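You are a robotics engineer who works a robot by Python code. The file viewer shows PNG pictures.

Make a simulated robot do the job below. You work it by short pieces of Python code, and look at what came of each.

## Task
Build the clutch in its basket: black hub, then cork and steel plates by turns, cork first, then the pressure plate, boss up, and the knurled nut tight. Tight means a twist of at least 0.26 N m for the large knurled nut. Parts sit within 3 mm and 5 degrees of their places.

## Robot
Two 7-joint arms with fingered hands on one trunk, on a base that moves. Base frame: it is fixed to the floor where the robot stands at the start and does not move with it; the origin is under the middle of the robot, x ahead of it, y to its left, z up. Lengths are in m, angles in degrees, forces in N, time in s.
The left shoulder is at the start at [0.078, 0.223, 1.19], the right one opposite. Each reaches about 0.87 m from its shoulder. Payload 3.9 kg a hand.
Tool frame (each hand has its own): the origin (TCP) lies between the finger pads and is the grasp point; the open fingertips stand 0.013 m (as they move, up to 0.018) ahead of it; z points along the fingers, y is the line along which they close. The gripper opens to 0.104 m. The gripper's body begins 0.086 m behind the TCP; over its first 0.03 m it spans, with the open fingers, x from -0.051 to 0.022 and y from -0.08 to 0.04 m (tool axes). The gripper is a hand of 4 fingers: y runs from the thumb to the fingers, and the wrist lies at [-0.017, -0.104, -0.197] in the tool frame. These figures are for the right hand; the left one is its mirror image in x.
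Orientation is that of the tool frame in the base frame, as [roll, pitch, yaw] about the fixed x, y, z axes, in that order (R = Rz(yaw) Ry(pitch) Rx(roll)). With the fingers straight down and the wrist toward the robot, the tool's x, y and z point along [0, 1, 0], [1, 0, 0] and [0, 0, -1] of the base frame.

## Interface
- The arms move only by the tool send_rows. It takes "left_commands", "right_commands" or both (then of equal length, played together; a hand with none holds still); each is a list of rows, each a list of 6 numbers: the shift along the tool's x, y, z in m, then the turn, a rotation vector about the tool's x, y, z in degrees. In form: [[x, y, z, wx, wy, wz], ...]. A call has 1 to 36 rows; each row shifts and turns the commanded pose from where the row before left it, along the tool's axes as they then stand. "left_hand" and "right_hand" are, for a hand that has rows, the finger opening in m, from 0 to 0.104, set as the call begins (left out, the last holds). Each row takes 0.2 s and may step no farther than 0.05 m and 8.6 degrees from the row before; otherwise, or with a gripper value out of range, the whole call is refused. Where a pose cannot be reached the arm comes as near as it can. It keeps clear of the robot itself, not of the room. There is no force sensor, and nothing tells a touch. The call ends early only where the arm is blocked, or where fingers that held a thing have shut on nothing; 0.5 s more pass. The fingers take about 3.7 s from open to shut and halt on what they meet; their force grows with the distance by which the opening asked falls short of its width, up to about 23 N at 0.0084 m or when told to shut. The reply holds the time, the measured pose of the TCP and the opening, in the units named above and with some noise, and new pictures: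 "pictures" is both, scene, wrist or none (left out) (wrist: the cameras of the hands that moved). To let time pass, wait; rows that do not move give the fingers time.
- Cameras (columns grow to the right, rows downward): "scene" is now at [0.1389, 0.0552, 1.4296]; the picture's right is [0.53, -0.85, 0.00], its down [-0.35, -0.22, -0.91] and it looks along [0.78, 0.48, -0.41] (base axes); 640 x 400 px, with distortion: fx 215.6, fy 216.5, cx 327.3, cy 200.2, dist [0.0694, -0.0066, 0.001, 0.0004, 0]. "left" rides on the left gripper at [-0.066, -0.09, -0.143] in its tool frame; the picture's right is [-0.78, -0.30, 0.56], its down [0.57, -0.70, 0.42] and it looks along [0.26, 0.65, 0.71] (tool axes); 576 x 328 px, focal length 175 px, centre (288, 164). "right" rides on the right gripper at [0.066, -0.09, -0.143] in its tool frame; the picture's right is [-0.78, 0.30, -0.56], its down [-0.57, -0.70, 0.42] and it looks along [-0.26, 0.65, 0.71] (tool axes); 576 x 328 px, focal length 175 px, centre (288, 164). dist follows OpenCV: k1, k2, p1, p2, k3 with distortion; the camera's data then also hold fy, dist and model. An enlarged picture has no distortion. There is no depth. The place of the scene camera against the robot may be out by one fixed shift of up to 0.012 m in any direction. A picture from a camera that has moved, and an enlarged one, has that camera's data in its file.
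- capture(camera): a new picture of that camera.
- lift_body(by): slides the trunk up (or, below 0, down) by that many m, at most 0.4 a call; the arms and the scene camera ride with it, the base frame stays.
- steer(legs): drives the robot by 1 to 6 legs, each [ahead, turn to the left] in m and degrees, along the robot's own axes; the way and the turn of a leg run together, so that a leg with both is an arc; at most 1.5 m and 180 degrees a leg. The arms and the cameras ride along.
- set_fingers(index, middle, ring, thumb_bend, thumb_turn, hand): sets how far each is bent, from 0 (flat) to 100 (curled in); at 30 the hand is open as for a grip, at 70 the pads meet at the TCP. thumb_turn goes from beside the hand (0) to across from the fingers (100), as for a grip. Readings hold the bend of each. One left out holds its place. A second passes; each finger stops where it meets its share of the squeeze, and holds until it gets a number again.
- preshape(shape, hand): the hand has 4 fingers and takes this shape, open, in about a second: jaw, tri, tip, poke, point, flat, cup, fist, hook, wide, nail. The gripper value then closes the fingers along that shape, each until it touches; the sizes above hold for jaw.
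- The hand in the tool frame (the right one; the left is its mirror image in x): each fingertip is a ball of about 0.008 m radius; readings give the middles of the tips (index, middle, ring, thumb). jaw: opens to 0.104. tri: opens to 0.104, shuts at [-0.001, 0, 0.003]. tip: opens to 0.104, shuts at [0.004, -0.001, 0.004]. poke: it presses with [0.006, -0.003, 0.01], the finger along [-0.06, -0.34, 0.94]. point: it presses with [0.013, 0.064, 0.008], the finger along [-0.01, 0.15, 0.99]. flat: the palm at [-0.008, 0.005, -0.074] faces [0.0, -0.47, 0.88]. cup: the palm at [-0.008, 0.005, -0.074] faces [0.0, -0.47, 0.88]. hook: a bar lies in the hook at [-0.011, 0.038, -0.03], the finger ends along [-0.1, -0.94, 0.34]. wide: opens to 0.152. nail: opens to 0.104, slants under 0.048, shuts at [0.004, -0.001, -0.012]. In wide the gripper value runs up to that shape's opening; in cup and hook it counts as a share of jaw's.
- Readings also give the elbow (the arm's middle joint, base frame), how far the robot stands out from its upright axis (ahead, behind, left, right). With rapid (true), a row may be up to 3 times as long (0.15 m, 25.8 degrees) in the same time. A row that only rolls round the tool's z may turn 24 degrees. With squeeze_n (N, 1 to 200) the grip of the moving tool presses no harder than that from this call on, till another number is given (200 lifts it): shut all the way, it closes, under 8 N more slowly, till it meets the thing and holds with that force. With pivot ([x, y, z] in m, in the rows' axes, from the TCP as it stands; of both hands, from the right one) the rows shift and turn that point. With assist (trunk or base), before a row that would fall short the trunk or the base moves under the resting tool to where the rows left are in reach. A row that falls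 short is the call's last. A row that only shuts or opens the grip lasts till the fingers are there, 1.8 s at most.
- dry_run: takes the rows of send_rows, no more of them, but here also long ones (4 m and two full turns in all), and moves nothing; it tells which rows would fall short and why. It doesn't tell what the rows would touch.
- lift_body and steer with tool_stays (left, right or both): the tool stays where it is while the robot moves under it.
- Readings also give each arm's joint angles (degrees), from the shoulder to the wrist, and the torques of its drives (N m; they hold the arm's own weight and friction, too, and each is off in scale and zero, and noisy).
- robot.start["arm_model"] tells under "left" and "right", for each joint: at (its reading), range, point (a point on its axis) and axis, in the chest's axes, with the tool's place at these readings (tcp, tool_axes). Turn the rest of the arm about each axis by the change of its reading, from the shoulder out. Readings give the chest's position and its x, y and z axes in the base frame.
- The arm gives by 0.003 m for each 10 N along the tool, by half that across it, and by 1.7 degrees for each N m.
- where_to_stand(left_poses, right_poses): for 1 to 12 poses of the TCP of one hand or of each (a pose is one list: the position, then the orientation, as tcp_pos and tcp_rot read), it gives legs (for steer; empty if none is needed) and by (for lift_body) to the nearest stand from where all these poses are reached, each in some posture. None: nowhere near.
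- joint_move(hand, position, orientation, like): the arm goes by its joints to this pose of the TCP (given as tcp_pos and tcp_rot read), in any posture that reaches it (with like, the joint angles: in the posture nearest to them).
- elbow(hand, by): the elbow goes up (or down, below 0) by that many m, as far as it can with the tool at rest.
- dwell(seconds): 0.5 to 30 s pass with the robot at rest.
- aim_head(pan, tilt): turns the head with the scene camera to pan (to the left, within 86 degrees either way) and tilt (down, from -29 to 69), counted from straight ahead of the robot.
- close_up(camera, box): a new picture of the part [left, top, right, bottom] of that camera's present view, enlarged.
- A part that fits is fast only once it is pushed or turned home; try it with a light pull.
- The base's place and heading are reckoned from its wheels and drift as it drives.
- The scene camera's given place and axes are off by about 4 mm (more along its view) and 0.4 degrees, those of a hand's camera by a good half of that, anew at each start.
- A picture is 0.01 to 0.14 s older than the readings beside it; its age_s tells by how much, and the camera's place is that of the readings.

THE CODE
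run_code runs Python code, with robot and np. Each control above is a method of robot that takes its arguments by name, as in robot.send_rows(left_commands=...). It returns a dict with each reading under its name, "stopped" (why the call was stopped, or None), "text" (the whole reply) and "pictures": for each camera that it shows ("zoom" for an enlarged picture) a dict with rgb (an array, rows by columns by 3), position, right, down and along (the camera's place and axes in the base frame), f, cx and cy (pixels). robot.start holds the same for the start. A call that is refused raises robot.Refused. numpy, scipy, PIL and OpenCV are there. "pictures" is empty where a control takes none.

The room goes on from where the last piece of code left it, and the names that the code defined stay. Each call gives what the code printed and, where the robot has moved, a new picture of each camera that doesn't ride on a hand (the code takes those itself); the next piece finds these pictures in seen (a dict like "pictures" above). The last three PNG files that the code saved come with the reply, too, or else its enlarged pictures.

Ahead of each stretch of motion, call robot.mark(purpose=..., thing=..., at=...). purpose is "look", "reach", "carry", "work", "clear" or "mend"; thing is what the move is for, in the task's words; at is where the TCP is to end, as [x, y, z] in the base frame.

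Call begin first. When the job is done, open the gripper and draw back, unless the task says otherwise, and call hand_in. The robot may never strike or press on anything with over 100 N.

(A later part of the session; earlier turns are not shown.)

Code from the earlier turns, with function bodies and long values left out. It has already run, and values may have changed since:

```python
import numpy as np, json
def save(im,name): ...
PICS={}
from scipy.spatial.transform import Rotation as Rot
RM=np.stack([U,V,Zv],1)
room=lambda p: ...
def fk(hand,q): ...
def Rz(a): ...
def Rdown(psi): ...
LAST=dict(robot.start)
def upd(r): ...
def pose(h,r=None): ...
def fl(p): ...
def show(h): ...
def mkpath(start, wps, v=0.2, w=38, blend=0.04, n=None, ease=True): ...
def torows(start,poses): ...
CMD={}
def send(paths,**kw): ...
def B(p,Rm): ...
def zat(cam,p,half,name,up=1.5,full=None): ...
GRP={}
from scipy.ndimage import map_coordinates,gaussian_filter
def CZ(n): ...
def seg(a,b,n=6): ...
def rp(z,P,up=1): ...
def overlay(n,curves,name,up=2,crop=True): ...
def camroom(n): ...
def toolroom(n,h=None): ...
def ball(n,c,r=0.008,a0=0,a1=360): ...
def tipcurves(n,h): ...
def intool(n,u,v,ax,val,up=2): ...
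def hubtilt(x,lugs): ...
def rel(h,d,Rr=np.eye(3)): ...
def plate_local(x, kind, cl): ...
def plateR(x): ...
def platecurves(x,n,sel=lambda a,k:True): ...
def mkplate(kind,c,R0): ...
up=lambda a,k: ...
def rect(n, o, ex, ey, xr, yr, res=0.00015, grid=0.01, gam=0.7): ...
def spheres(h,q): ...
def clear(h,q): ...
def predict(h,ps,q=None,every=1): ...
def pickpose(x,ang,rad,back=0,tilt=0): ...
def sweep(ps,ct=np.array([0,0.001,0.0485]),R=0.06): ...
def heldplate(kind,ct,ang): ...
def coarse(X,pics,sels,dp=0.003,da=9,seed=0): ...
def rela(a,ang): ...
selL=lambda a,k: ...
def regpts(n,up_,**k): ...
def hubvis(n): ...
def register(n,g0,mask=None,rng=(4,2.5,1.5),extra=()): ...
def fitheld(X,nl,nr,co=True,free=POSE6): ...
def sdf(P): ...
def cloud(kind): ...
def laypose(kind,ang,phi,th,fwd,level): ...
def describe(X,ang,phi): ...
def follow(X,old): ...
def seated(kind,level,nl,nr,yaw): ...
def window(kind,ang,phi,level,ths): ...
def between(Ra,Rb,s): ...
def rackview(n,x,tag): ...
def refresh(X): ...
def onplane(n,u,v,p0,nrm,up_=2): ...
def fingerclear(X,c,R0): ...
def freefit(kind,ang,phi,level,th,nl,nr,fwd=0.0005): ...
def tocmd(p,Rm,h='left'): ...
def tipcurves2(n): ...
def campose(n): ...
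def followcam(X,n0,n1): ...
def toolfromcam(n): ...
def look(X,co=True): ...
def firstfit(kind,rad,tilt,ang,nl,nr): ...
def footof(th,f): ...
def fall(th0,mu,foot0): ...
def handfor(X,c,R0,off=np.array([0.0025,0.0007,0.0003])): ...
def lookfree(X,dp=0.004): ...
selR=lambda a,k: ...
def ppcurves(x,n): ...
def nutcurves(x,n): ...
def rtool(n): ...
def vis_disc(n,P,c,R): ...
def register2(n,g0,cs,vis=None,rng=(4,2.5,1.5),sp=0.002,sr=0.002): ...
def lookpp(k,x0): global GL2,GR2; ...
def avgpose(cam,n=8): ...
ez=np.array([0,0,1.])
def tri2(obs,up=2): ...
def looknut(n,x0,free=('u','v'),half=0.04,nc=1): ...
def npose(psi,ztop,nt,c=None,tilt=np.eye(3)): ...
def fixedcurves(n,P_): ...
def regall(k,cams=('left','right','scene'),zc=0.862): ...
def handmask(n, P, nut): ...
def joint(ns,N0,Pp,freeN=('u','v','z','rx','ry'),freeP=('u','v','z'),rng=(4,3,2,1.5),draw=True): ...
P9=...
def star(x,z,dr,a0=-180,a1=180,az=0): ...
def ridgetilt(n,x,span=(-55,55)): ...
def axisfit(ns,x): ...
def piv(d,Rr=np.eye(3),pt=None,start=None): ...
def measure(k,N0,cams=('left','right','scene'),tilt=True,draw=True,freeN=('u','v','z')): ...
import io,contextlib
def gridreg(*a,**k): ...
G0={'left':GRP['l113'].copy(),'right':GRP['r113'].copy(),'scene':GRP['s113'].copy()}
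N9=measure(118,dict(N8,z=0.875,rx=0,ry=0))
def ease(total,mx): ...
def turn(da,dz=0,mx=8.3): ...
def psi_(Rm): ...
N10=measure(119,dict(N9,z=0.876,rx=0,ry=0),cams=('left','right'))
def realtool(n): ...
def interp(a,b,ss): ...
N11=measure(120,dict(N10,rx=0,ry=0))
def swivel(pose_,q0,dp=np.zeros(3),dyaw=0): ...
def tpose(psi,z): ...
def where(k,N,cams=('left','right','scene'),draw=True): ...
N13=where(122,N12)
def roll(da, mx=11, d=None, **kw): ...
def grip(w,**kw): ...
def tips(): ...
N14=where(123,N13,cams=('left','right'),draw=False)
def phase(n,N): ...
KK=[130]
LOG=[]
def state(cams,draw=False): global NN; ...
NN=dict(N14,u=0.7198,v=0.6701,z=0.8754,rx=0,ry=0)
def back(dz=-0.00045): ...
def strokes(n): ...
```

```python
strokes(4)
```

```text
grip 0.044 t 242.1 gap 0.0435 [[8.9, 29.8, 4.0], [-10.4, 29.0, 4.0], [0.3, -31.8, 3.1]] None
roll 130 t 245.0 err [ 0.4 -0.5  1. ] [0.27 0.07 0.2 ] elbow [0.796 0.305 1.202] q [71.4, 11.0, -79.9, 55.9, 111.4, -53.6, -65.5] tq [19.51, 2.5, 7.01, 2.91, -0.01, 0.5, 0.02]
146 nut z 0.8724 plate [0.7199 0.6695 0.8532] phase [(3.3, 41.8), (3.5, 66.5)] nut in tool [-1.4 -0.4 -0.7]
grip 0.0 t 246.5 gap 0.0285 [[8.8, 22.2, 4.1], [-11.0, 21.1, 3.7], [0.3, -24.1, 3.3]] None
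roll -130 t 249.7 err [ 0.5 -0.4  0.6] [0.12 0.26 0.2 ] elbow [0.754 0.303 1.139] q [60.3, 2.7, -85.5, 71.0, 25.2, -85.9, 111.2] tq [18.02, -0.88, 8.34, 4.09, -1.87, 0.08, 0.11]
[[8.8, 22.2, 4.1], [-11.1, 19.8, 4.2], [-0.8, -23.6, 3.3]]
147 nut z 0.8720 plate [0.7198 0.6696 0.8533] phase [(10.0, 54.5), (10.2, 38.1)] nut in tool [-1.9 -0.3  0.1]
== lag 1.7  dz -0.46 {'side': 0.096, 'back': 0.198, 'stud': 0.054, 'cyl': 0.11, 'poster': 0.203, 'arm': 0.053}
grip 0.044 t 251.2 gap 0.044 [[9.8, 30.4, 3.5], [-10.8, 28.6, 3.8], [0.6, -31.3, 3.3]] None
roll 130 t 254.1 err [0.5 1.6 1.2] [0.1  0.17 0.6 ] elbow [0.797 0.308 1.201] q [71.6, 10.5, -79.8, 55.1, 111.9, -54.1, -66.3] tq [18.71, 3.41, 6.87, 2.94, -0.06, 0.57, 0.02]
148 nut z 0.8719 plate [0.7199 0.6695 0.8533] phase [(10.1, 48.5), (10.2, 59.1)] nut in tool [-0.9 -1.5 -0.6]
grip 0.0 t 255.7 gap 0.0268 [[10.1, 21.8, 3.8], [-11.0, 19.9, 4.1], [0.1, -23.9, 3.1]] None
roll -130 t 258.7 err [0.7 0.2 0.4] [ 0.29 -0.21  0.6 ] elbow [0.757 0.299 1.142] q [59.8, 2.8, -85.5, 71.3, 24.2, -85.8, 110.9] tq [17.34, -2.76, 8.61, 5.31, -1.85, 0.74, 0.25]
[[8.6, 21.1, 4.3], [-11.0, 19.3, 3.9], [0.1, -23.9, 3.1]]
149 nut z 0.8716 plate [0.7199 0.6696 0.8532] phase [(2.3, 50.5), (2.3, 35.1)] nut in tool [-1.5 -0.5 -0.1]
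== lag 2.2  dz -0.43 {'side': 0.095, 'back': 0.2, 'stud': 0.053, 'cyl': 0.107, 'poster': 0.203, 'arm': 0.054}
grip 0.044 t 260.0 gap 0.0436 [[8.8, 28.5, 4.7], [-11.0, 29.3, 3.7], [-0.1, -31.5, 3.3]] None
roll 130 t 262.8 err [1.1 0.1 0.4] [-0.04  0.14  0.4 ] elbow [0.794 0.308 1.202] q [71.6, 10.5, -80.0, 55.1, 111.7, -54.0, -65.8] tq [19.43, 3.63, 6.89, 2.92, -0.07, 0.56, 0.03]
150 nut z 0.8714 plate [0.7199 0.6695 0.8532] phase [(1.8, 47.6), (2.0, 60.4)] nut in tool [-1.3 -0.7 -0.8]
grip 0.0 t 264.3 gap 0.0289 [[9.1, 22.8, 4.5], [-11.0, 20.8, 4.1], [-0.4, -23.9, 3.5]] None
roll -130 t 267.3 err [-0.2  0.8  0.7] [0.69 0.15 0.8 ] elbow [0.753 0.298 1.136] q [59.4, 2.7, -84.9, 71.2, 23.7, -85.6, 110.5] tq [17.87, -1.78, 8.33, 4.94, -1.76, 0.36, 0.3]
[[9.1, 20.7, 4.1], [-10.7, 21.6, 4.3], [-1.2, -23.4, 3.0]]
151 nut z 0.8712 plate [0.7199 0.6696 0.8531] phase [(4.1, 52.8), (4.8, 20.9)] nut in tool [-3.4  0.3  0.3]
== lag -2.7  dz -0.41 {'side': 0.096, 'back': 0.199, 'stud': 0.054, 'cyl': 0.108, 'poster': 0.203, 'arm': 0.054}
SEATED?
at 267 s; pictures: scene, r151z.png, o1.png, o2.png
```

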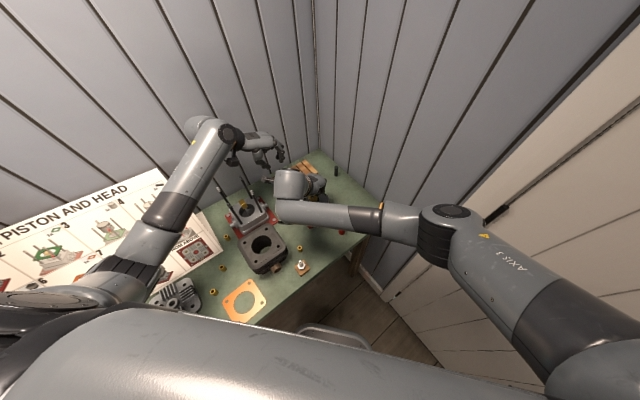

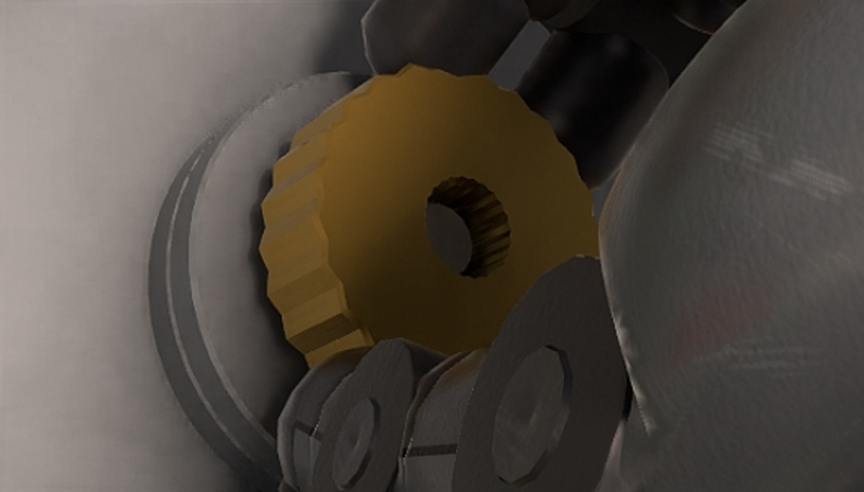

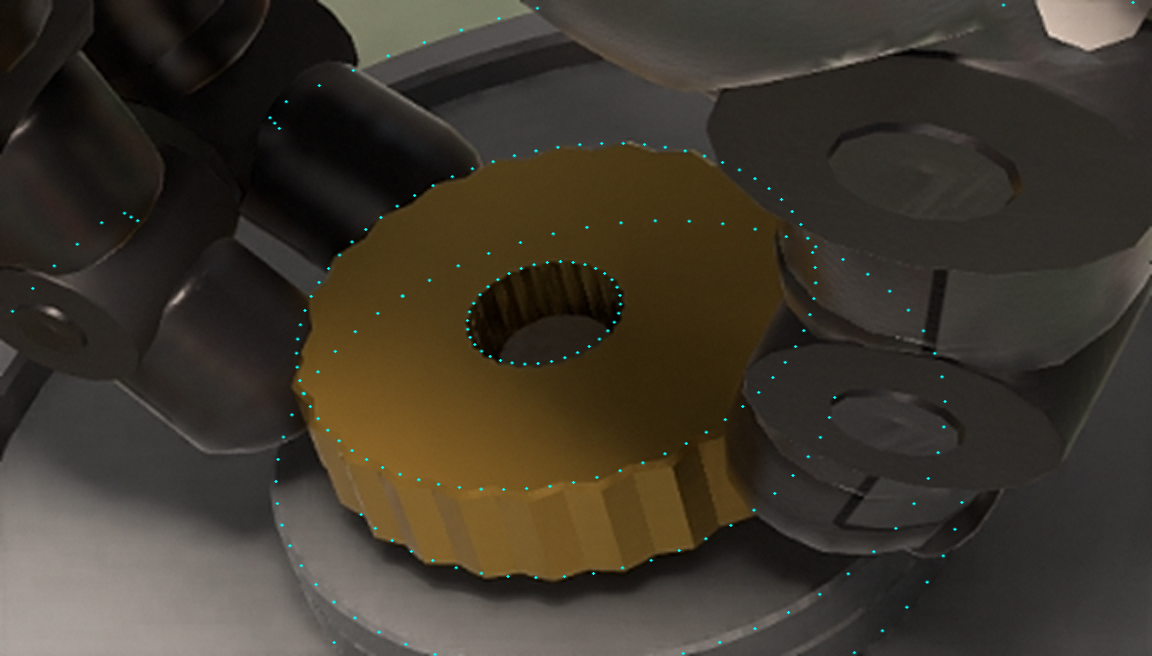

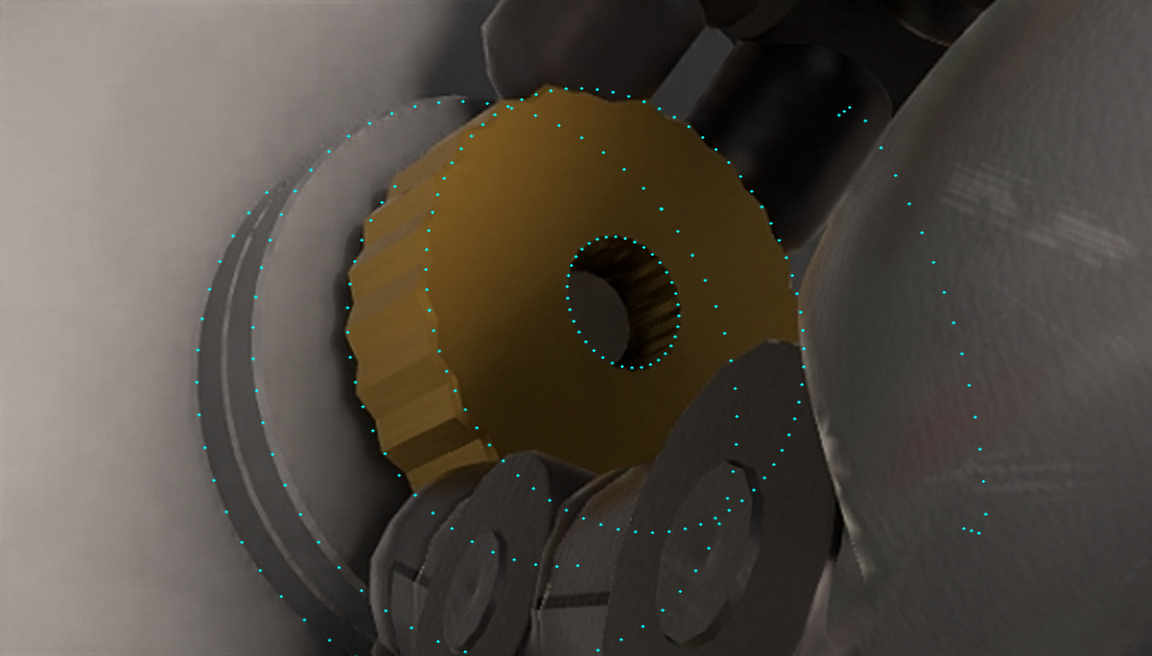

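```python
grip(0.044);show('right');FREE=[(LAST['right_joint angles'],LAST['right_joint torques'])]
roll(90,14);FREE.append((LAST['right_joint angles'],LAST['right_joint torques']))
a=state(('left','right','scene'))
grip(0.0,squeeze_n=200);show('right')
a=state(('left','right','scene'))
roll(-25,5);print(tips());b=state(('left','right'),draw=True)
```

```text
grip 0.044 t 268.7 gap 0.0435 [[9.5, 28.7, 4.5], [-11.0, 30.2, 3.7], [0.3, -31.4, 3.1]] None
right t 268.7 room [0.7172 0.6708 0.873 ] base [0.9545 0.2307 0.873 ] [-179.9, -0.2, 81.0] gap 0.0435 
  q [59.5, 2.5, -84.7, 70.9, 23.9, -86.0, 110.3] elbow [0.752 0.296 1.138] tq [15.03, -1.41, 6.75, 4.67, -1.11, -0.01, -0.04]
roll 90 t 270.8 err [-0.5  1.1  1.4] [0.09 0.03 0.4 ] elbow [0.835 0.282 1.25 ] q [80.9, 21.7, -106.4, 82.2, 69.3, -19.1, 23.7] tq [18.61, 4.17, 8.3, 0.69, -0.46, 0.89, 0.0]
152 nut z 0.8711 plate [0.72   0.6696 0.8528] phase [(4.4, 49.0), (4.2, 40.9), (4.2, 52.3)] nut in tool [-1.2 -1.9  0.1]
grip 0.0 t 272.3 gap 0.0243 [[8.5, 20.6, 3.8], [-10.4, 18.7, 3.8], [-1.3, -22.7, 2.7]] None
right t 272.3 room [0.7182 0.6705 0.8726] base [0.9552 0.2299 0.8726] [-179.9, 0.0, 170.8] gap 0.0243 
  q [80.8, 21.7, -106.4, 82.3, 69.2, -19.3, 23.9] elbow [0.835 0.283 1.248] tq [19.17, 4.59, 9.34, 0.59, -0.7, 1.29, 0.04]
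153 nut z 0.8711 plate [0.72   0.6696 0.8529] phase [(4.6, 22.8), (4.0, 25.8), (4.1, 47.8)] nut in tool [-1.3 -0.8 -0.4]
roll -25 t 273.8 err [0.3 1.  1.6] [-0.1   0.01  0.6 ] elbow [0.832 0.257 1.192] q [67.6, 22.5, -94.9, 85.5, 35.3, -39.6, 60.2] tq [18.27, 3.2, 10.49, 2.22, -1.26, 0.51, 0.14]
[[8.5, 20.0, 3.4], [-10.4, 18.7, 3.8], [-1.4, -23.6, 2.6]]
154 nut z 0.8711 plate [0.7199 0.6697 0.8529] phase [(14.9, 52.0), (14.2, 24.7)] nut in tool [-2.1 -0.7  0.1]
at 274 s; pictures: scene, r154z.png, o1.png, o2.png
```

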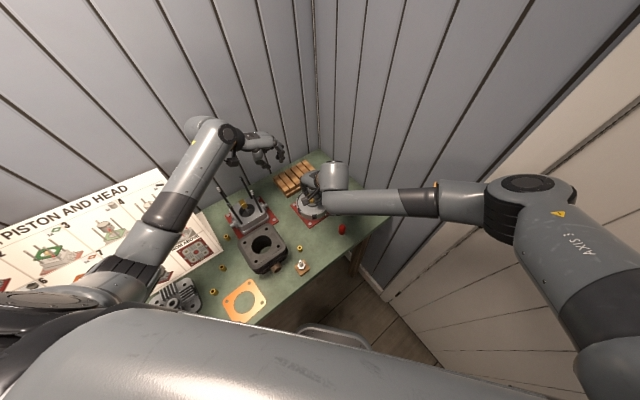

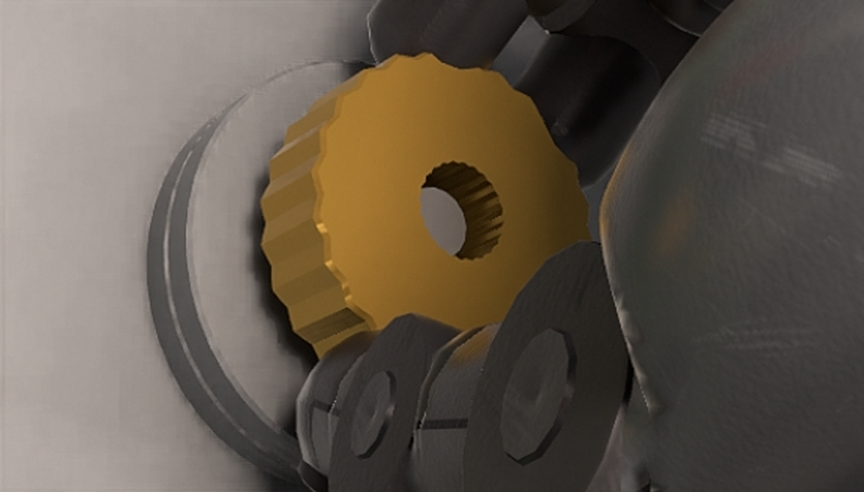

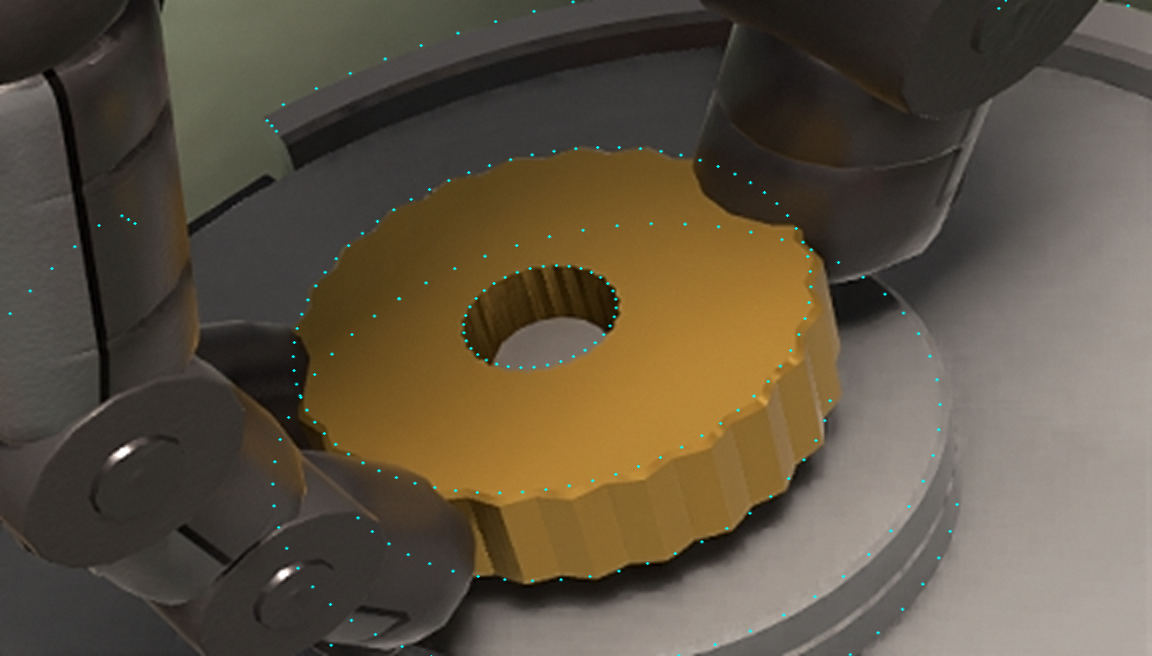

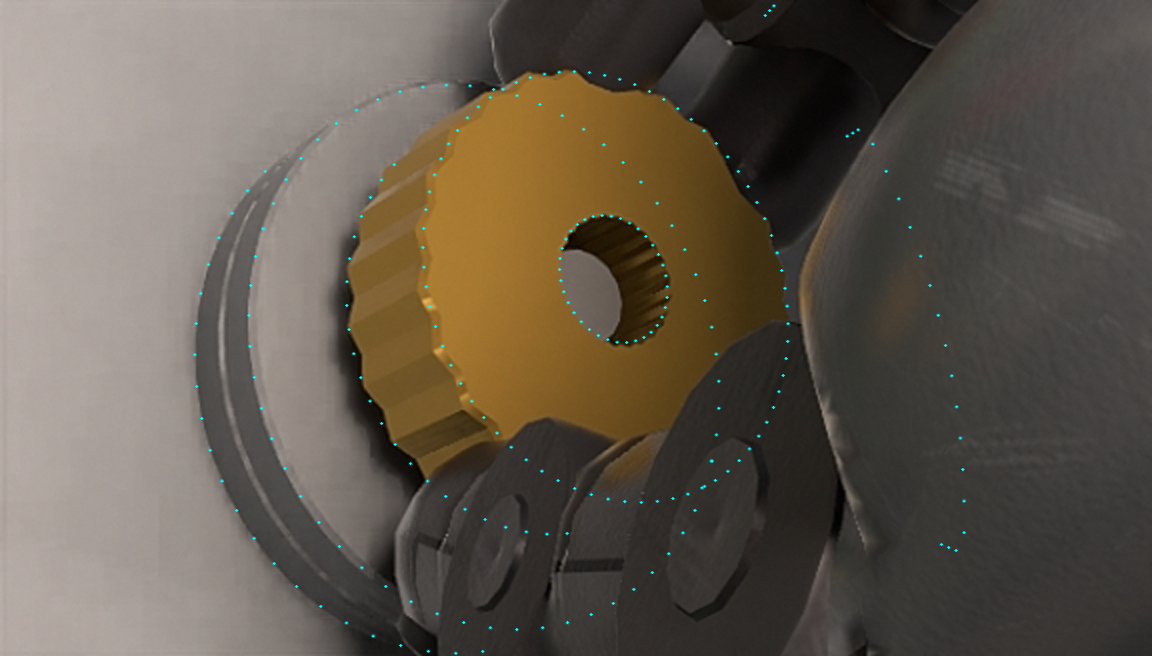

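```python
FREE+=[([32.0,11.8,-73.6,105.7,10.2,-70.7,41.0],[9.94,-4.99,5.75,8.65,-0.86,0.79,0.03]),
([29.1,11.1,-77.8,95.9,5.6,-60.6,43.2],[9.14,-4.67,4.87,8.92,-1.03,0.86,0.0]),
([28.2,10.3,-78.7,92.7,4.3,-57.8,43.7],[9.12,-5.51,4.71,8.61,-1.0,0.9,0.01]),
([33.3,9.6,-65.5,86.3,5.8,-63.8,51.8],[12.82,-3.64,5.3,8.44,-0.95,0.74,-0.01]),
([57.6,24.7,-80.7,90.2,52.1,-40.8,14.6],[15.9,1.71,8.79,5.46,-0.71,0.9,0.04]),
([60.4,21.9,-79.7,82.3,59.9,-39.3,7.3],[17.02,2.31,8.59,4.97,-0.67,0.94,0.04]),
([65.7,10.6,-70.4,58.0,99.2,-58.5,-62.2],[19.34,1.84,6.89,4.12,0.02,0.49,0.01]),
([68.4,11.1,-74.6,57.4,104.6,-56.4,-63.4],[18.31,3.1,7.34,3.76,0.1,0.59,-0.03]),
([71.5,11.2,-79.6,56.1,111.4,-54.1,-65.2],[19.5,2.65,6.99,3.17,-0.06,0.58,0.04]),
([71.6,10.9,-79.5,55.7,111.2,-54.2,-65.5],[19.41,2.5,6.95,2.78,0.0,0.43,0.0])]
def greg(q):
    t,R_,P,Ax=fk('right',np.array(q,float));cols=[]
    for k,X in((2,P[2]),(3,P[3]),(4,P[4]),(5,P[5]),(6,P[6]),(7,t)): cols.append([Ax[j]@np.cross(X-P[j],ez) if j<k else 0 for j in range(7)])
    for a in range(2): cols.append([Ax[j]@np.cross(R_[:,a]*0.1,ez) for j in range(7)])
    return np.hstack([np.array(cols).T,np.eye(7)])
SG=np.array([0.5,0.45,0.25,0.25,0.07,0.07,0.03])
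A=np.vstack([greg(q)/SG[:,None] for q,_ in FREE]);y=np.concatenate([np.array(t)/SG for _,t in FREE])
pr=np.diag(np.r_[np.ones(8)/30,1/(SG*2)]);GP=np.linalg.lstsq(np.vstack([A,pr]),np.r_[y,np.zeros(15)],rcond=None)[0]
print(GP.round(2),((A@GP-y).reshape(-1,7)*SG).std(0).round(2))
def wrench(q=None,tq=None):
    q=np.array(LAST['right_joint angles'] if q is None else q,float);tq=np.array(LAST['right_joint torques'] if tq is None else tq)
    t,R_,P,Ax=fk('right',q);JT=np.hstack([np.cross(Ax,t-P),Ax])/SG[:,None];H=JT.T@JT+np.diag(1/np.array([10,10,10,0.06,0.06,2])**2)
    w=np.linalg.solve(H,JT.T@((tq-greg(q)@GP)/SG));print('F',w[:3].round(1),'twist cw %.2f +- %.2f'%(-w[5],np.sqrt(np.linalg.inv(H)[5,5])));return -w[5]
print('running');wrench([59.4,2.7,-84.6,71.3,23.8,-86.4,110.4],[17.96,-1.45,7.86,4.47,-1.99,0.72,0.28]);wrench([60.3,2.7,-85.5,71.0,25.2,-85.9,111.2],[18.02,-0.88,8.34,4.09,-1.87,0.08,0.11]);wrench([58.5,2.1,-83.5,70.5,22.8,-86.5,109.4],[14.94,-1.92,6.35,4.69,-0.86,0.48,0.06]);wrench([59.8,2.8,-85.5,71.3,24.2,-85.8,110.9],[17.34,-2.76,8.61,5.31,-1.85,0.74,0.25])
print('seated');wrench([59.4,2.7,-84.9,71.2,23.7,-85.6,110.5],[17.87,-1.78,8.33,4.94,-1.76,0.36,0.3])
print('gripped');wrench([80.8,21.7,-106.4,82.3,69.2,-19.3,23.9],[19.17,4.59,9.34,0.59,-0.7,1.29,0.04])
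print('now');wrench();
```

```text
[ 0.54  6.28 35.6  11.08  8.34 -7.62  1.79 12.05 -0.83 -0.1  -0.1   1.48  0.08  0.26 -0.02] [0.36 0.35 0.14 0.21 0.06 0.06 0.02]
running
F [4.3 3.3 0.7] twist cw 0.09 +- 0.05
F [2.2 0.5 3. ] twist cw 0.03 +- 0.05
F [ 0.8  1.6 -2.8] twist cw 0.03 +- 0.05
F [1.8 3.7 2.6] twist cw 0.10 +- 0.05
seated
F [1.7 2.2 2.8] twist cw 0.22 +- 0.05
gripped
F [0.6 1.  1.7] twist cw 0.01 +- 0.06
now
F [2.3 0.1 2.6] twist cw 0.19 +- 0.05
at 274 s; pictures: none, as the robot has not moved
```

```python
roll(-25,5);print(tips());wrench();b=state(('left','right'),draw=True)
```

```text
roll -25 t 275.3 err [0.4 1.1 1.4] [0.24 0.21 0.7 ] elbow [0.815 0.263 1.163] q [62.5, 17.5, -90.6, 84.5, 24.4, -58.9, 83.3] tq [16.04, 1.29, 9.2, 3.35, -1.06, 0.2, 0.27]
[[8.5, 20.0, 3.4], [-10.4, 18.7, 3.8], [-1.4, -23.6, 2.6]]
F [1.2 0.5 0.2] twist cw 0.32 +- 0.05
155 nut z 0.8710 plate [0.7199 0.6696 0.8528] phase [(5.3, 55.6), (5.2, 27.6)] nut in tool [-2.3 -0.6  0.2]
at 275 s; pictures: scene, r155z.png, o1.png, o2.png
```

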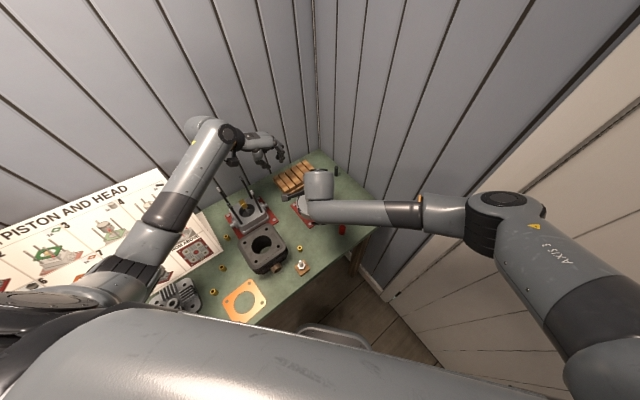

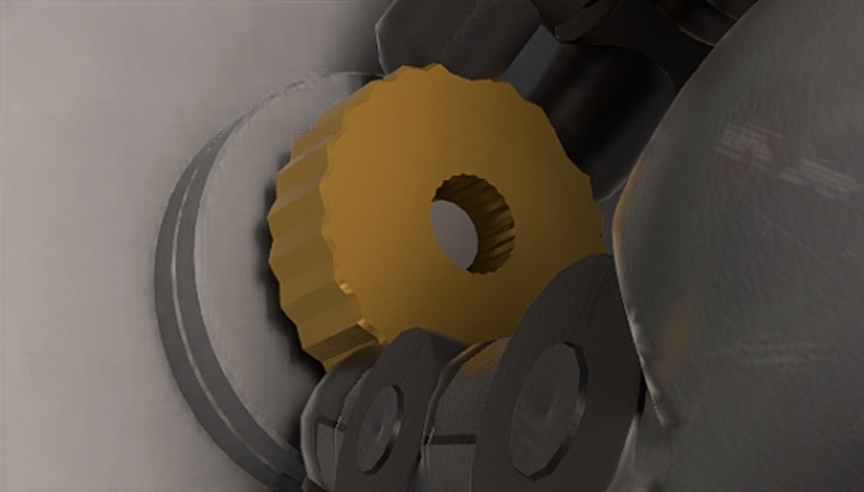

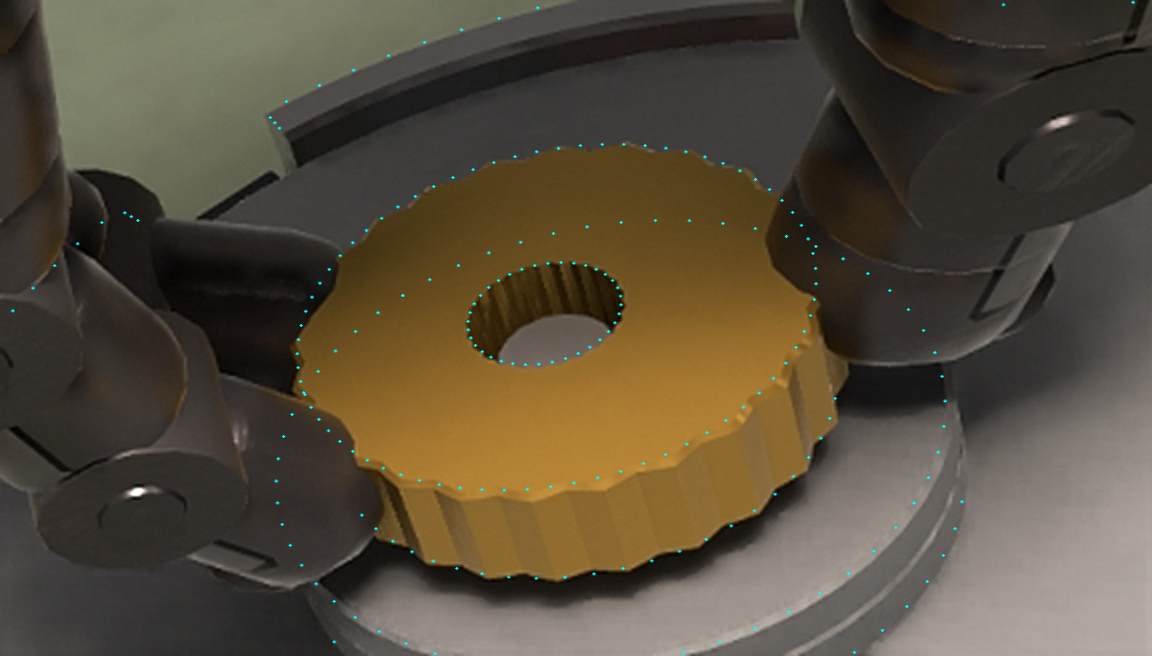

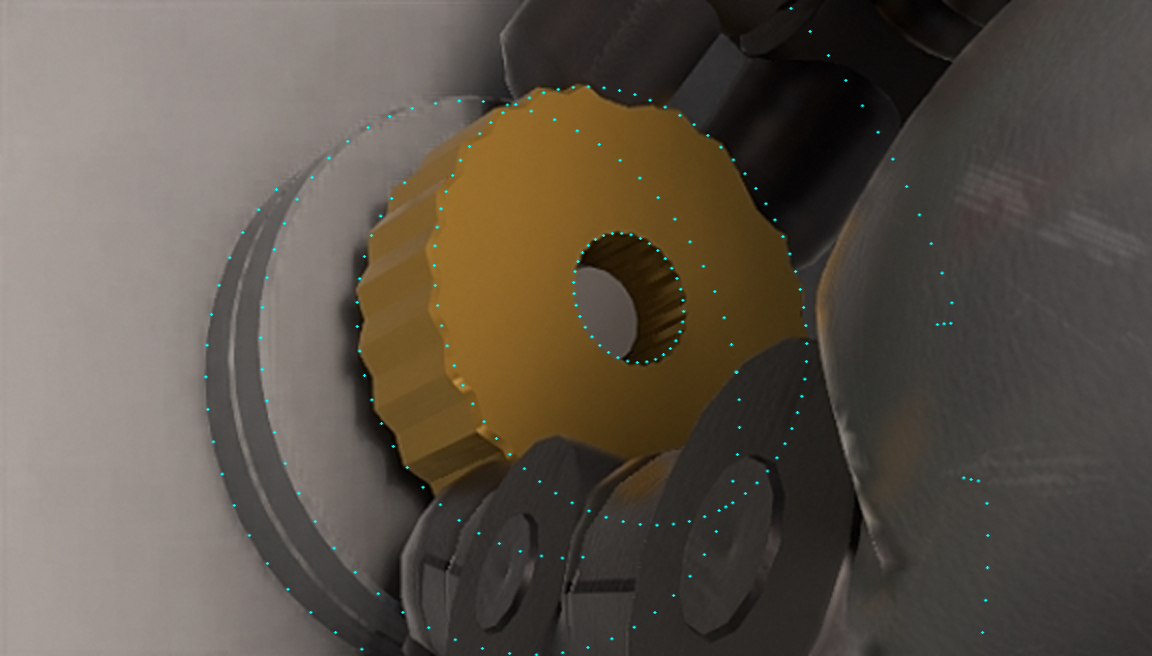

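```python
roll(-35,5);print(tips());wrench();b=state(('left','right'),draw=True)
```

```text
roll -35 t 277.6 err [0.1 1.6 1.3] [0.18 0.31 1.2 ] elbow [0.765 0.296 1.143] q [60.4, 5.2, -86.3, 74.0, 24.5, -82.5, 107.3] tq [16.08, 0.85, 8.44, 3.99, -1.47, -0.34, 0.25]
[[8.5, 20.0, 3.4], [-11.0, 20.0, 3.4], [-1.4, -23.6, 2.6]]
F [ 0.8 -1.1  2.4] twist cw 0.30 +- 0.05
156 nut z 0.8709 plate [0.7199 0.6696 0.8528] phase [(3.5, 50.5), (3.3, 32.1)] nut in tool [-2.6 -0.3  0.5]
at 278 s; pictures: scene, r156z.png, o1.png, o2.png
```

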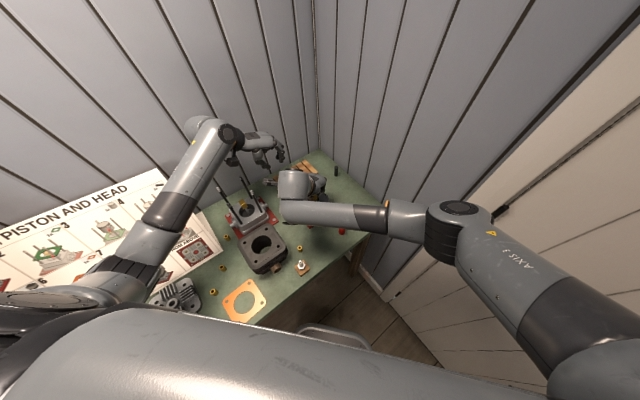

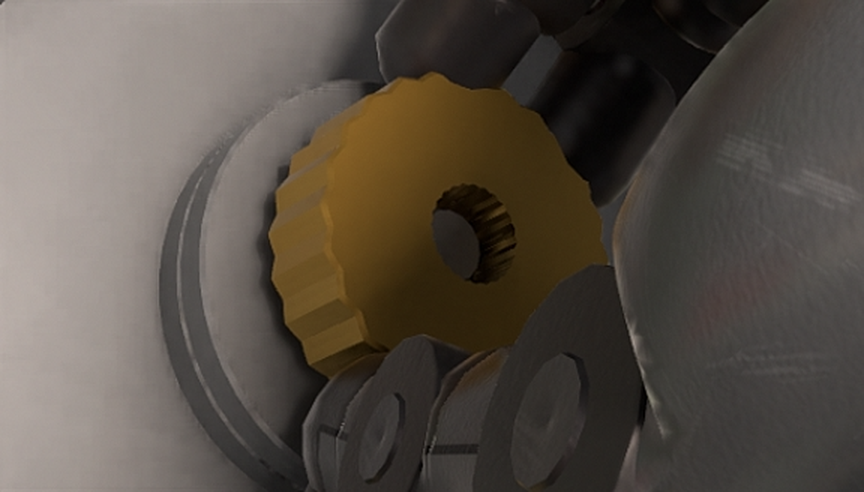

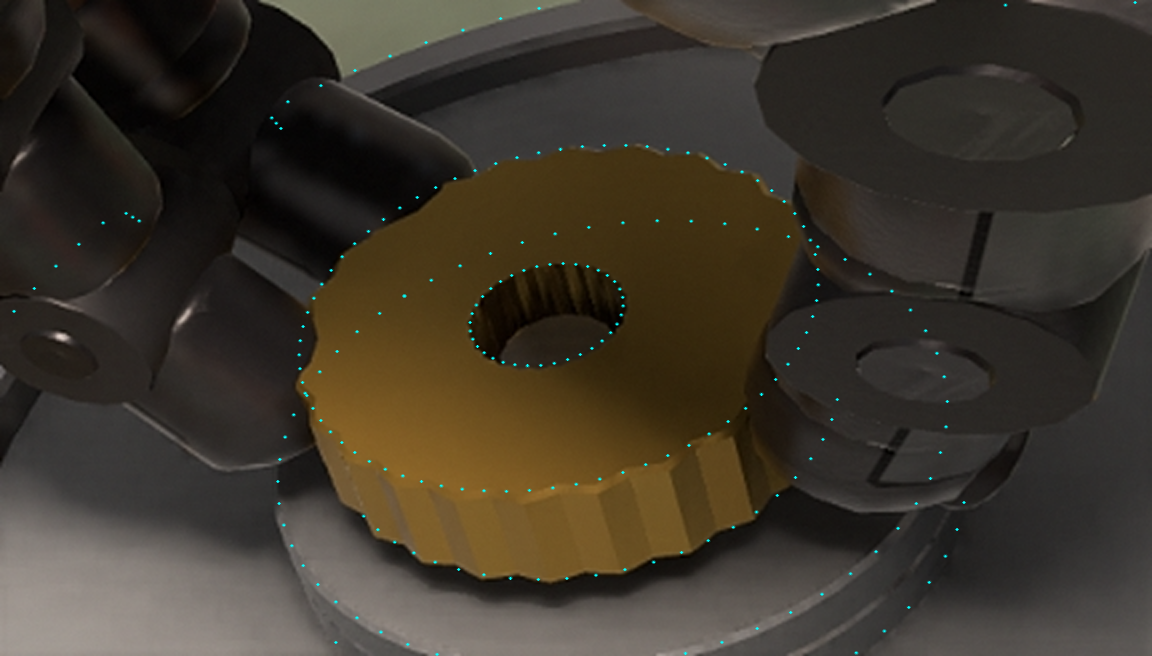

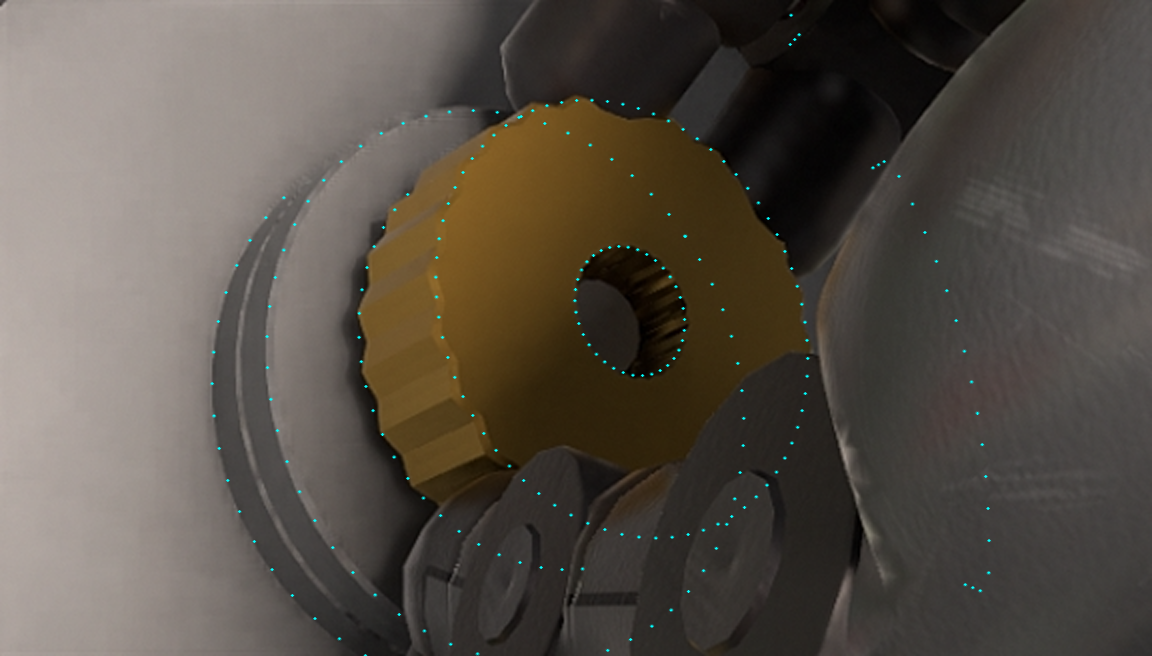

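```python
grip(0.044);show('right');wrench()
roll(85,14);wrench()
a=state(('left','right'))
grip(0.0);wrench()
roll(-45,5);print(tips());wrench();b=state(('left','right'),draw=True)
```

```text
grip 0.044 t 279.3 gap 0.0432 [[8.7, 30.1, 3.7], [-10.7, 30.4, 4.7], [0.3, -30.6, 2.7]] None
right t 279.3 room [0.7182 0.6713 0.8739] base [0.9556 0.2306 0.8739] [-179.9, -0.2, 86.0] gap 0.0432 
  q [60.4, 5.1, -86.1, 73.8, 24.6, -83.1, 107.6] elbow [0.765 0.296 1.143] tq [15.84, 0.19, 7.38, 4.45, -1.08, 0.04, -0.03]
F [ 0.1 -0.5  0.1] twist cw -0.03 +- 0.05
roll 85 t 281.5 err [1.4 1.5 2.7] [ 0.16 -0.15  0.1 ] elbow [0.838 0.282 1.25 ] q [80.2, 22.2, -105.7, 82.5, 67.6, -19.8, 24.5] tq [18.45, 3.53, 8.22, 0.72, -0.48, 1.0, -0.05]
F [ 0.6  1.2 -1.5] twist cw -0.08 +- 0.06
157 nut z 0.8708 plate [0.72   0.6695 0.8525] phase [(3.5, 46.8), (3.1, 40.2)] nut in tool [-0.1 -0.8  0.9]
grip 0.0 t 283.1 gap 0.0246 [[9.3, 20.9, 4.4], [-10.9, 20.0, 4.0], [-0.7, -23.1, 2.5]] None
F [ 1.1  2.3 -0.2] twist cw 0.03 +- 0.06
roll -45 t 285.6 err [-3.5  1.   1.6] [0.12 0.27 1.3 ] elbow [0.82  0.26  1.168] q [63.7, 18.9, -91.8, 85.2, 26.1, -54.4, 79.2] tq [18.17, 4.4, 9.84, 1.33, -1.31, -0.58, 0.28]
[[8.9, 20.2, 3.3], [-10.6, 21.1, 4.5], [-2.1, -22.9, 1.9]]
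F [ 3.5 -2.6  2.1] twist cw 0.47 +- 0.05
158 nut z 0.8708 plate [0.72   0.6696 0.8526] phase [(14.4, 55.5), (13.9, 23.8)] nut in tool [-3.8 -0.1  1.5]
at 286 s; pictures: scene, r158z.png, o1.png, o2.png
```

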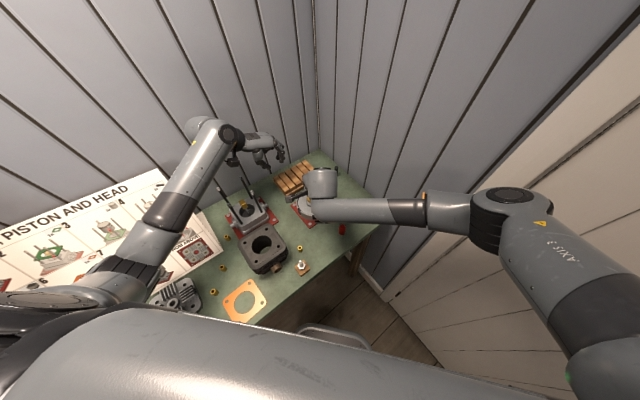

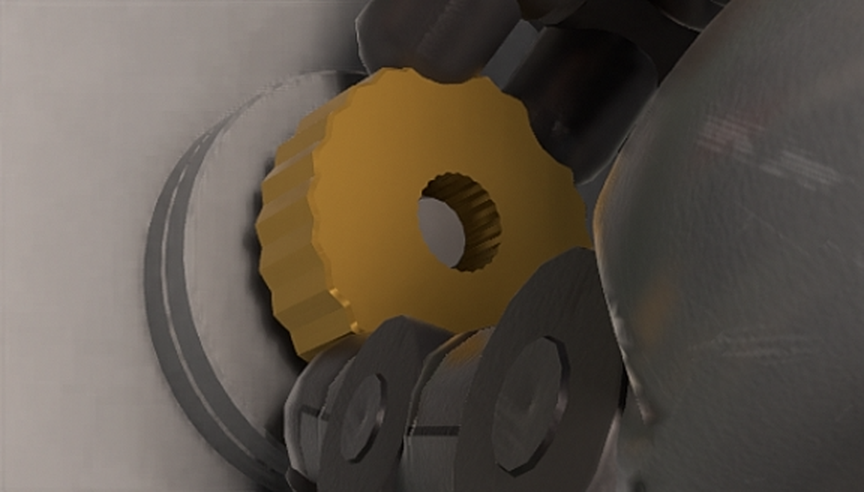

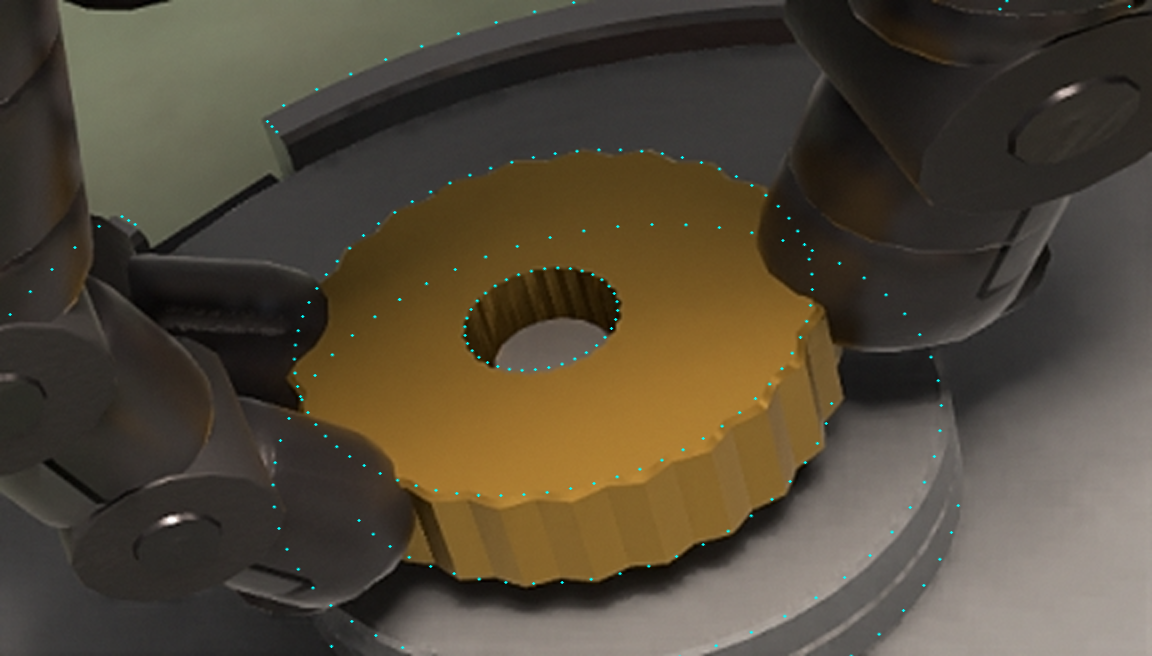

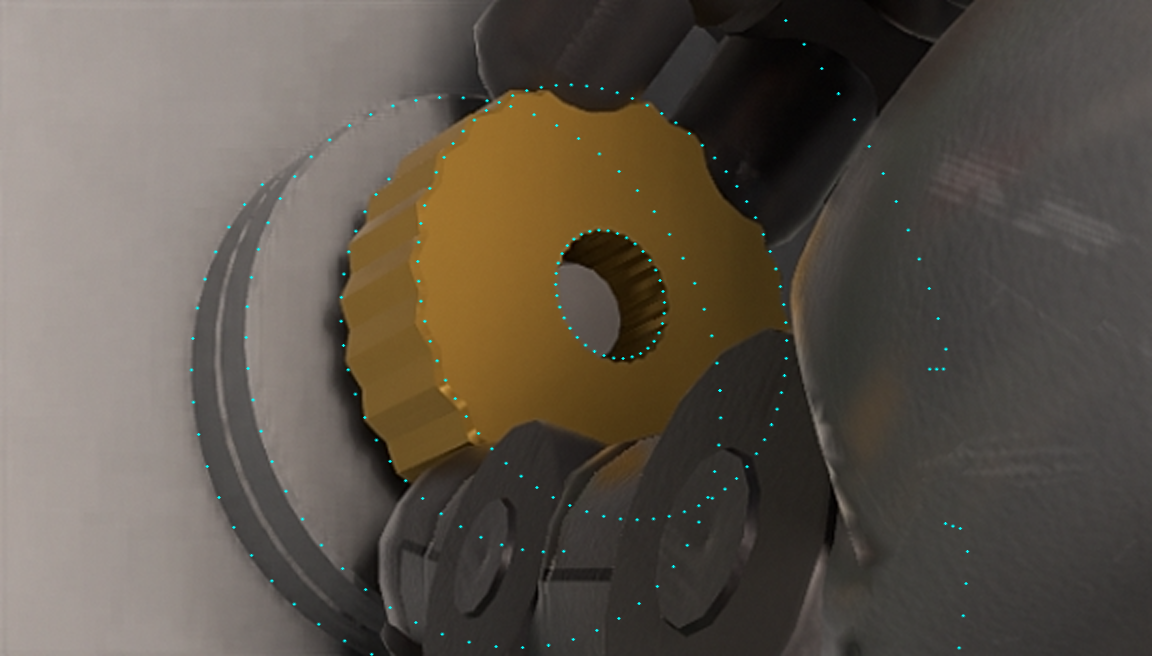

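```python
p0=room(CMD['right'][0]);wr=[B([p0[0],p0[1],0.93],Rdown(65)),B([0.72,0.56,1.0],Rdown(72))]
pr_=mkpath(CMD['right'],wr,v=0.13,blend=0.03);pl_=mkpath(CMD['left'],[rel('left',[0,0,0.045])],n=len(pr_))
predict('right',pr_,every=3);predict('left',pl_,every=5)
print(robot.dry_run(right_commands=torows(CMD['right'],pr_),left_commands=torows(CMD['left'],pl_))['text'][:80])
```

```text
0 [ 64.  19. -91.  86.  26. -56.  80.] 0.0 elbow [0.82 0.26 1.17] {'side': 0.029, 'back': 0.213, 'stud': 0.118, 'cyl': 0.136, 'poster': 0.252, 'arm': 0.114}
3 [ 68.  25. -88.  97.  31. -62.  78.] 0.0 elbow [0.84 0.25 1.2 ] {'side': 0.007, 'back': 0.225, 'stud': 0.156, 'cyl': 0.185, 'poster': 0.261, 'arm': 0.11}
6 [ 68.  38. -87. 114.  31. -64.  77.] 0.0 elbow [0.88 0.2  1.22] {'side': -0.025, 'back': 0.282, 'stud': 0.196, 'cyl': 0.212, 'poster': 0.311, 'arm': 0.164}
9 [ 67.  46. -85. 125.  33. -65.  75.] 0.0 elbow [0.89 0.16 1.24] {'side': -0.04, 'back': 0.321, 'stud': 0.229, 'cyl': 0.231, 'poster': 0.351, 'arm': 0.199}
0 [ 13.  36.  -4. 101.  60. -67. -28.] 0.0 elbow [0.27 0.61 1.07] {'side': 0.227, 'back': 0.03, 'stud': 0.068, 'cyl': 0.158, 'poster': 0.036, 'arm': 0.116}
5 [ 14.  37.  -3. 103.  61. -69. -26.] 0.0 elbow [0.27 0.62 1.07] {'side': 0.227, 'back': 0.03, 'stud': 0.089, 'cyl': 0.169, 'poster': 0.042, 'arm': 0.128}
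9 [ 14.  38.  -2. 105.  62. -71. -25.] 0.0 elbow [0.27 0.62 1.08] {'side': 0.227, 'back': 0.029, 'stud': 0.104, 'cyl': 0.177, 'poster': 0.042, 'arm': 0.138}
every row is in reach
left fingertips at the last pose, as now bent (base frame)
at 286 s; pictures: scene
```

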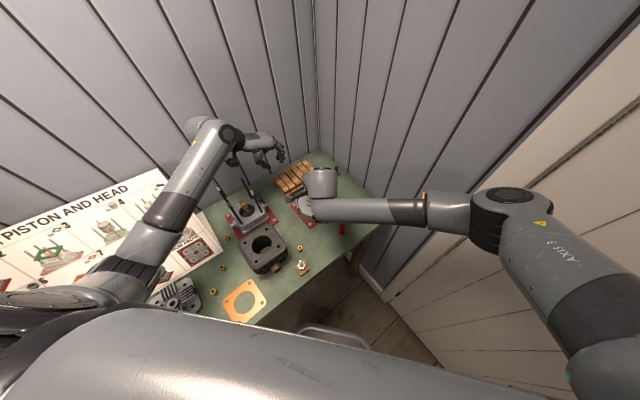

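```python
for e,a in(([0.72,0.69,0.99],65),([0.75,0.71,0.99],65),([0.77,0.73,0.99],65)):
    wr=[B([p0[0],p0[1],0.915],Rdown(65)),B(e,Rdown(a))];print(e)
    pr_=mkpath(CMD['right'],wr,v=0.11,blend=0.02);predict('right',pr_,every=3)
```

```text
[0.72, 0.69, 0.99]
0 [ 64.  19. -91.  86.  26. -56.  80.] 0.0 elbow [0.82 0.26 1.17] {'side': 0.029, 'back': 0.213, 'stud': 0.118, 'cyl': 0.135, 'poster': 0.252, 'arm': 0.114}
3 [ 68.  22. -88.  92.  32. -61.  78.] 0.0 elbow [0.83 0.26 1.2 ] {'side': 0.017, 'back': 0.209, 'stud': 0.141, 'cyl': 0.183, 'poster': 0.25, 'arm': 0.096}
6 [ 73.  23. -84.  94.  38. -64.  75.] 0.0 elbow [0.84 0.27 1.22] {'side': 0.013, 'back': 0.195, 'stud': 0.164, 'cyl': 0.219, 'poster': 0.249, 'arm': 0.085}
7 [ 73.  23. -84.  94.  39. -65.  75.] 0.0 elbow [0.84 0.27 1.23] {'side': 0.013, 'back': 0.193, 'stud': 0.167, 'cyl': 0.224, 'poster': 0.249, 'arm': 0.085}
[0.75, 0.71, 0.99]
0 [ 64.  19. -91.  86.  26. -56.  80.] 0.0 elbow [0.82 0.26 1.17] {'side': 0.029, 'back': 0.213, 'stud': 0.118, 'cyl': 0.135, 'poster': 0.252, 'arm': 0.115}
3 [ 68.  22. -88.  91.  31. -60.  78.] 0.0 elbow [0.83 0.26 1.2 ] {'side': 0.018, 'back': 0.207, 'stud': 0.139, 'cyl': 0.182, 'poster': 0.252, 'arm': 0.097}
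6 [ 73.  22. -84.  88.  39. -60.  72.] 0.0 elbow [0.83 0.27 1.22] {'side': 0.016, 'back': 0.181, 'stud': 0.167, 'cyl': 0.231, 'poster': 0.26, 'arm': 0.085}
8 [ 75.  21. -83.  87.  42. -61.  70.] 0.0 elbow [0.83 0.28 1.23] {'side': 0.017, 'back': 0.173, 'stud': 0.179, 'cyl': 0.247, 'poster': 0.265, 'arm': 0.086}
[0.77, 0.73, 0.99]
0 [ 64.  19. -91.  86.  26. -56.  80.] 0.0 elbow [0.82 0.26 1.17] {'side': 0.029, 'back': 0.213, 'stud': 0.118, 'cyl': 0.136, 'poster': 0.252, 'arm': 0.114}
3 [ 69.  21. -88.  89.  33. -59.  76.] 0.0 elbow [0.83 0.26 1.2 ] {'side': 0.018, 'back': 0.201, 'stud': 0.14, 'cyl': 0.187, 'poster': 0.254, 'arm': 0.094}
6 [ 74.  20. -84.  82.  42. -58.  69.] 0.0 elbow [0.83 0.28 1.23] {'side': 0.022, 'back': 0.165, 'stud': 0.169, 'cyl': 0.241, 'poster': 0.268, 'arm': 0.084}
8 [ 76.  19. -83.  79.  45. -57.  66.] 0.0 elbow [0.82 0.29 1.23] {'side': 0.026, 'back': 0.153, 'stud': 0.183, 'cyl': 0.259, 'poster': 0.275, 'arm': 0.086}
at 286 s; pictures: none, as the robot has not moved
```

```python
wr=[B([p0[0],p0[1],0.915],Rdown(65)),B([0.765,0.72,1.01],Rdown(70))]
pr_=mkpath(CMD['right'],wr,v=0.11,blend=0.02);pl_=mkpath(CMD['left'],[rel('left',[0,0,0.045])],n=len(pr_))
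robot.mark(purpose='clear',thing='large knurled nut',at=fl(wr[-1][0]))
grip(0.044)
send({'right':pr_,'left':pl_},right_hand=0.085,left_hand=0.075);show('right');show('left')
print(clear('right',LAST['right_joint angles']),clear('left',LAST['left_joint angles']))
zat('left',[0.72,0.67,0.85],0.07,'l170',1.5);zat('right',[0.72,0.67,0.85],0.07,'r170',1.5);zat('scene',[0.64,0.67,0.83],0.27,'s170',1.5)
```

```text
grip 0.044 t 287.1 gap 0.0433 [[8.7, 30.0, 4.2], [-11.3, 30.0, 3.8], [-0.3, -31.5, 2.6]] None
right err mm(room) [0.2 1.  0.1] deg [-0.06  0.13  0.  ]
left err mm(room) [ 0.3 -0.3  0.7] deg [-0.1  0.4  0.2]
right t 290.1 room [0.7652 0.721  1.0101] base [1.021  0.2507 1.0101] [-179.9, -0.1, 130.5] gap 0.087 
  q [77.7, 22.6, -82.1, 84.8, 48.1, -56.9, 61.8] elbow [0.839 0.278 1.246] tq [18.48, 4.72, 9.4, 2.34, -1.02, 0.67, 0.02]
left t 290.1 room [0.6703 0.8147 1.0007] base [0.9846 0.379  1.0007] [170.4, 0.1, 60.7] gap 0.0735 
  q [14.5, 38.5, -1.9, 104.9, 61.4, -71.0, -23.8] elbow [0.269 0.618 1.077] tq [8.13, 6.43, 7.98, 7.63, -0.49, 0.82, 0.12]
{'side': 0.011, 'back': 0.16, 'stud': 0.206, 'cyl': 0.275, 'poster': 0.287, 'arm': 0.083} {'side': 0.225, 'back': 0.03, 'stud': 0.106, 'cyl': 0.177, 'poster': 0.042, 'arm': 0.083}
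at 290 s; pictures: scene, l170.png, r170.png, s170.png
```

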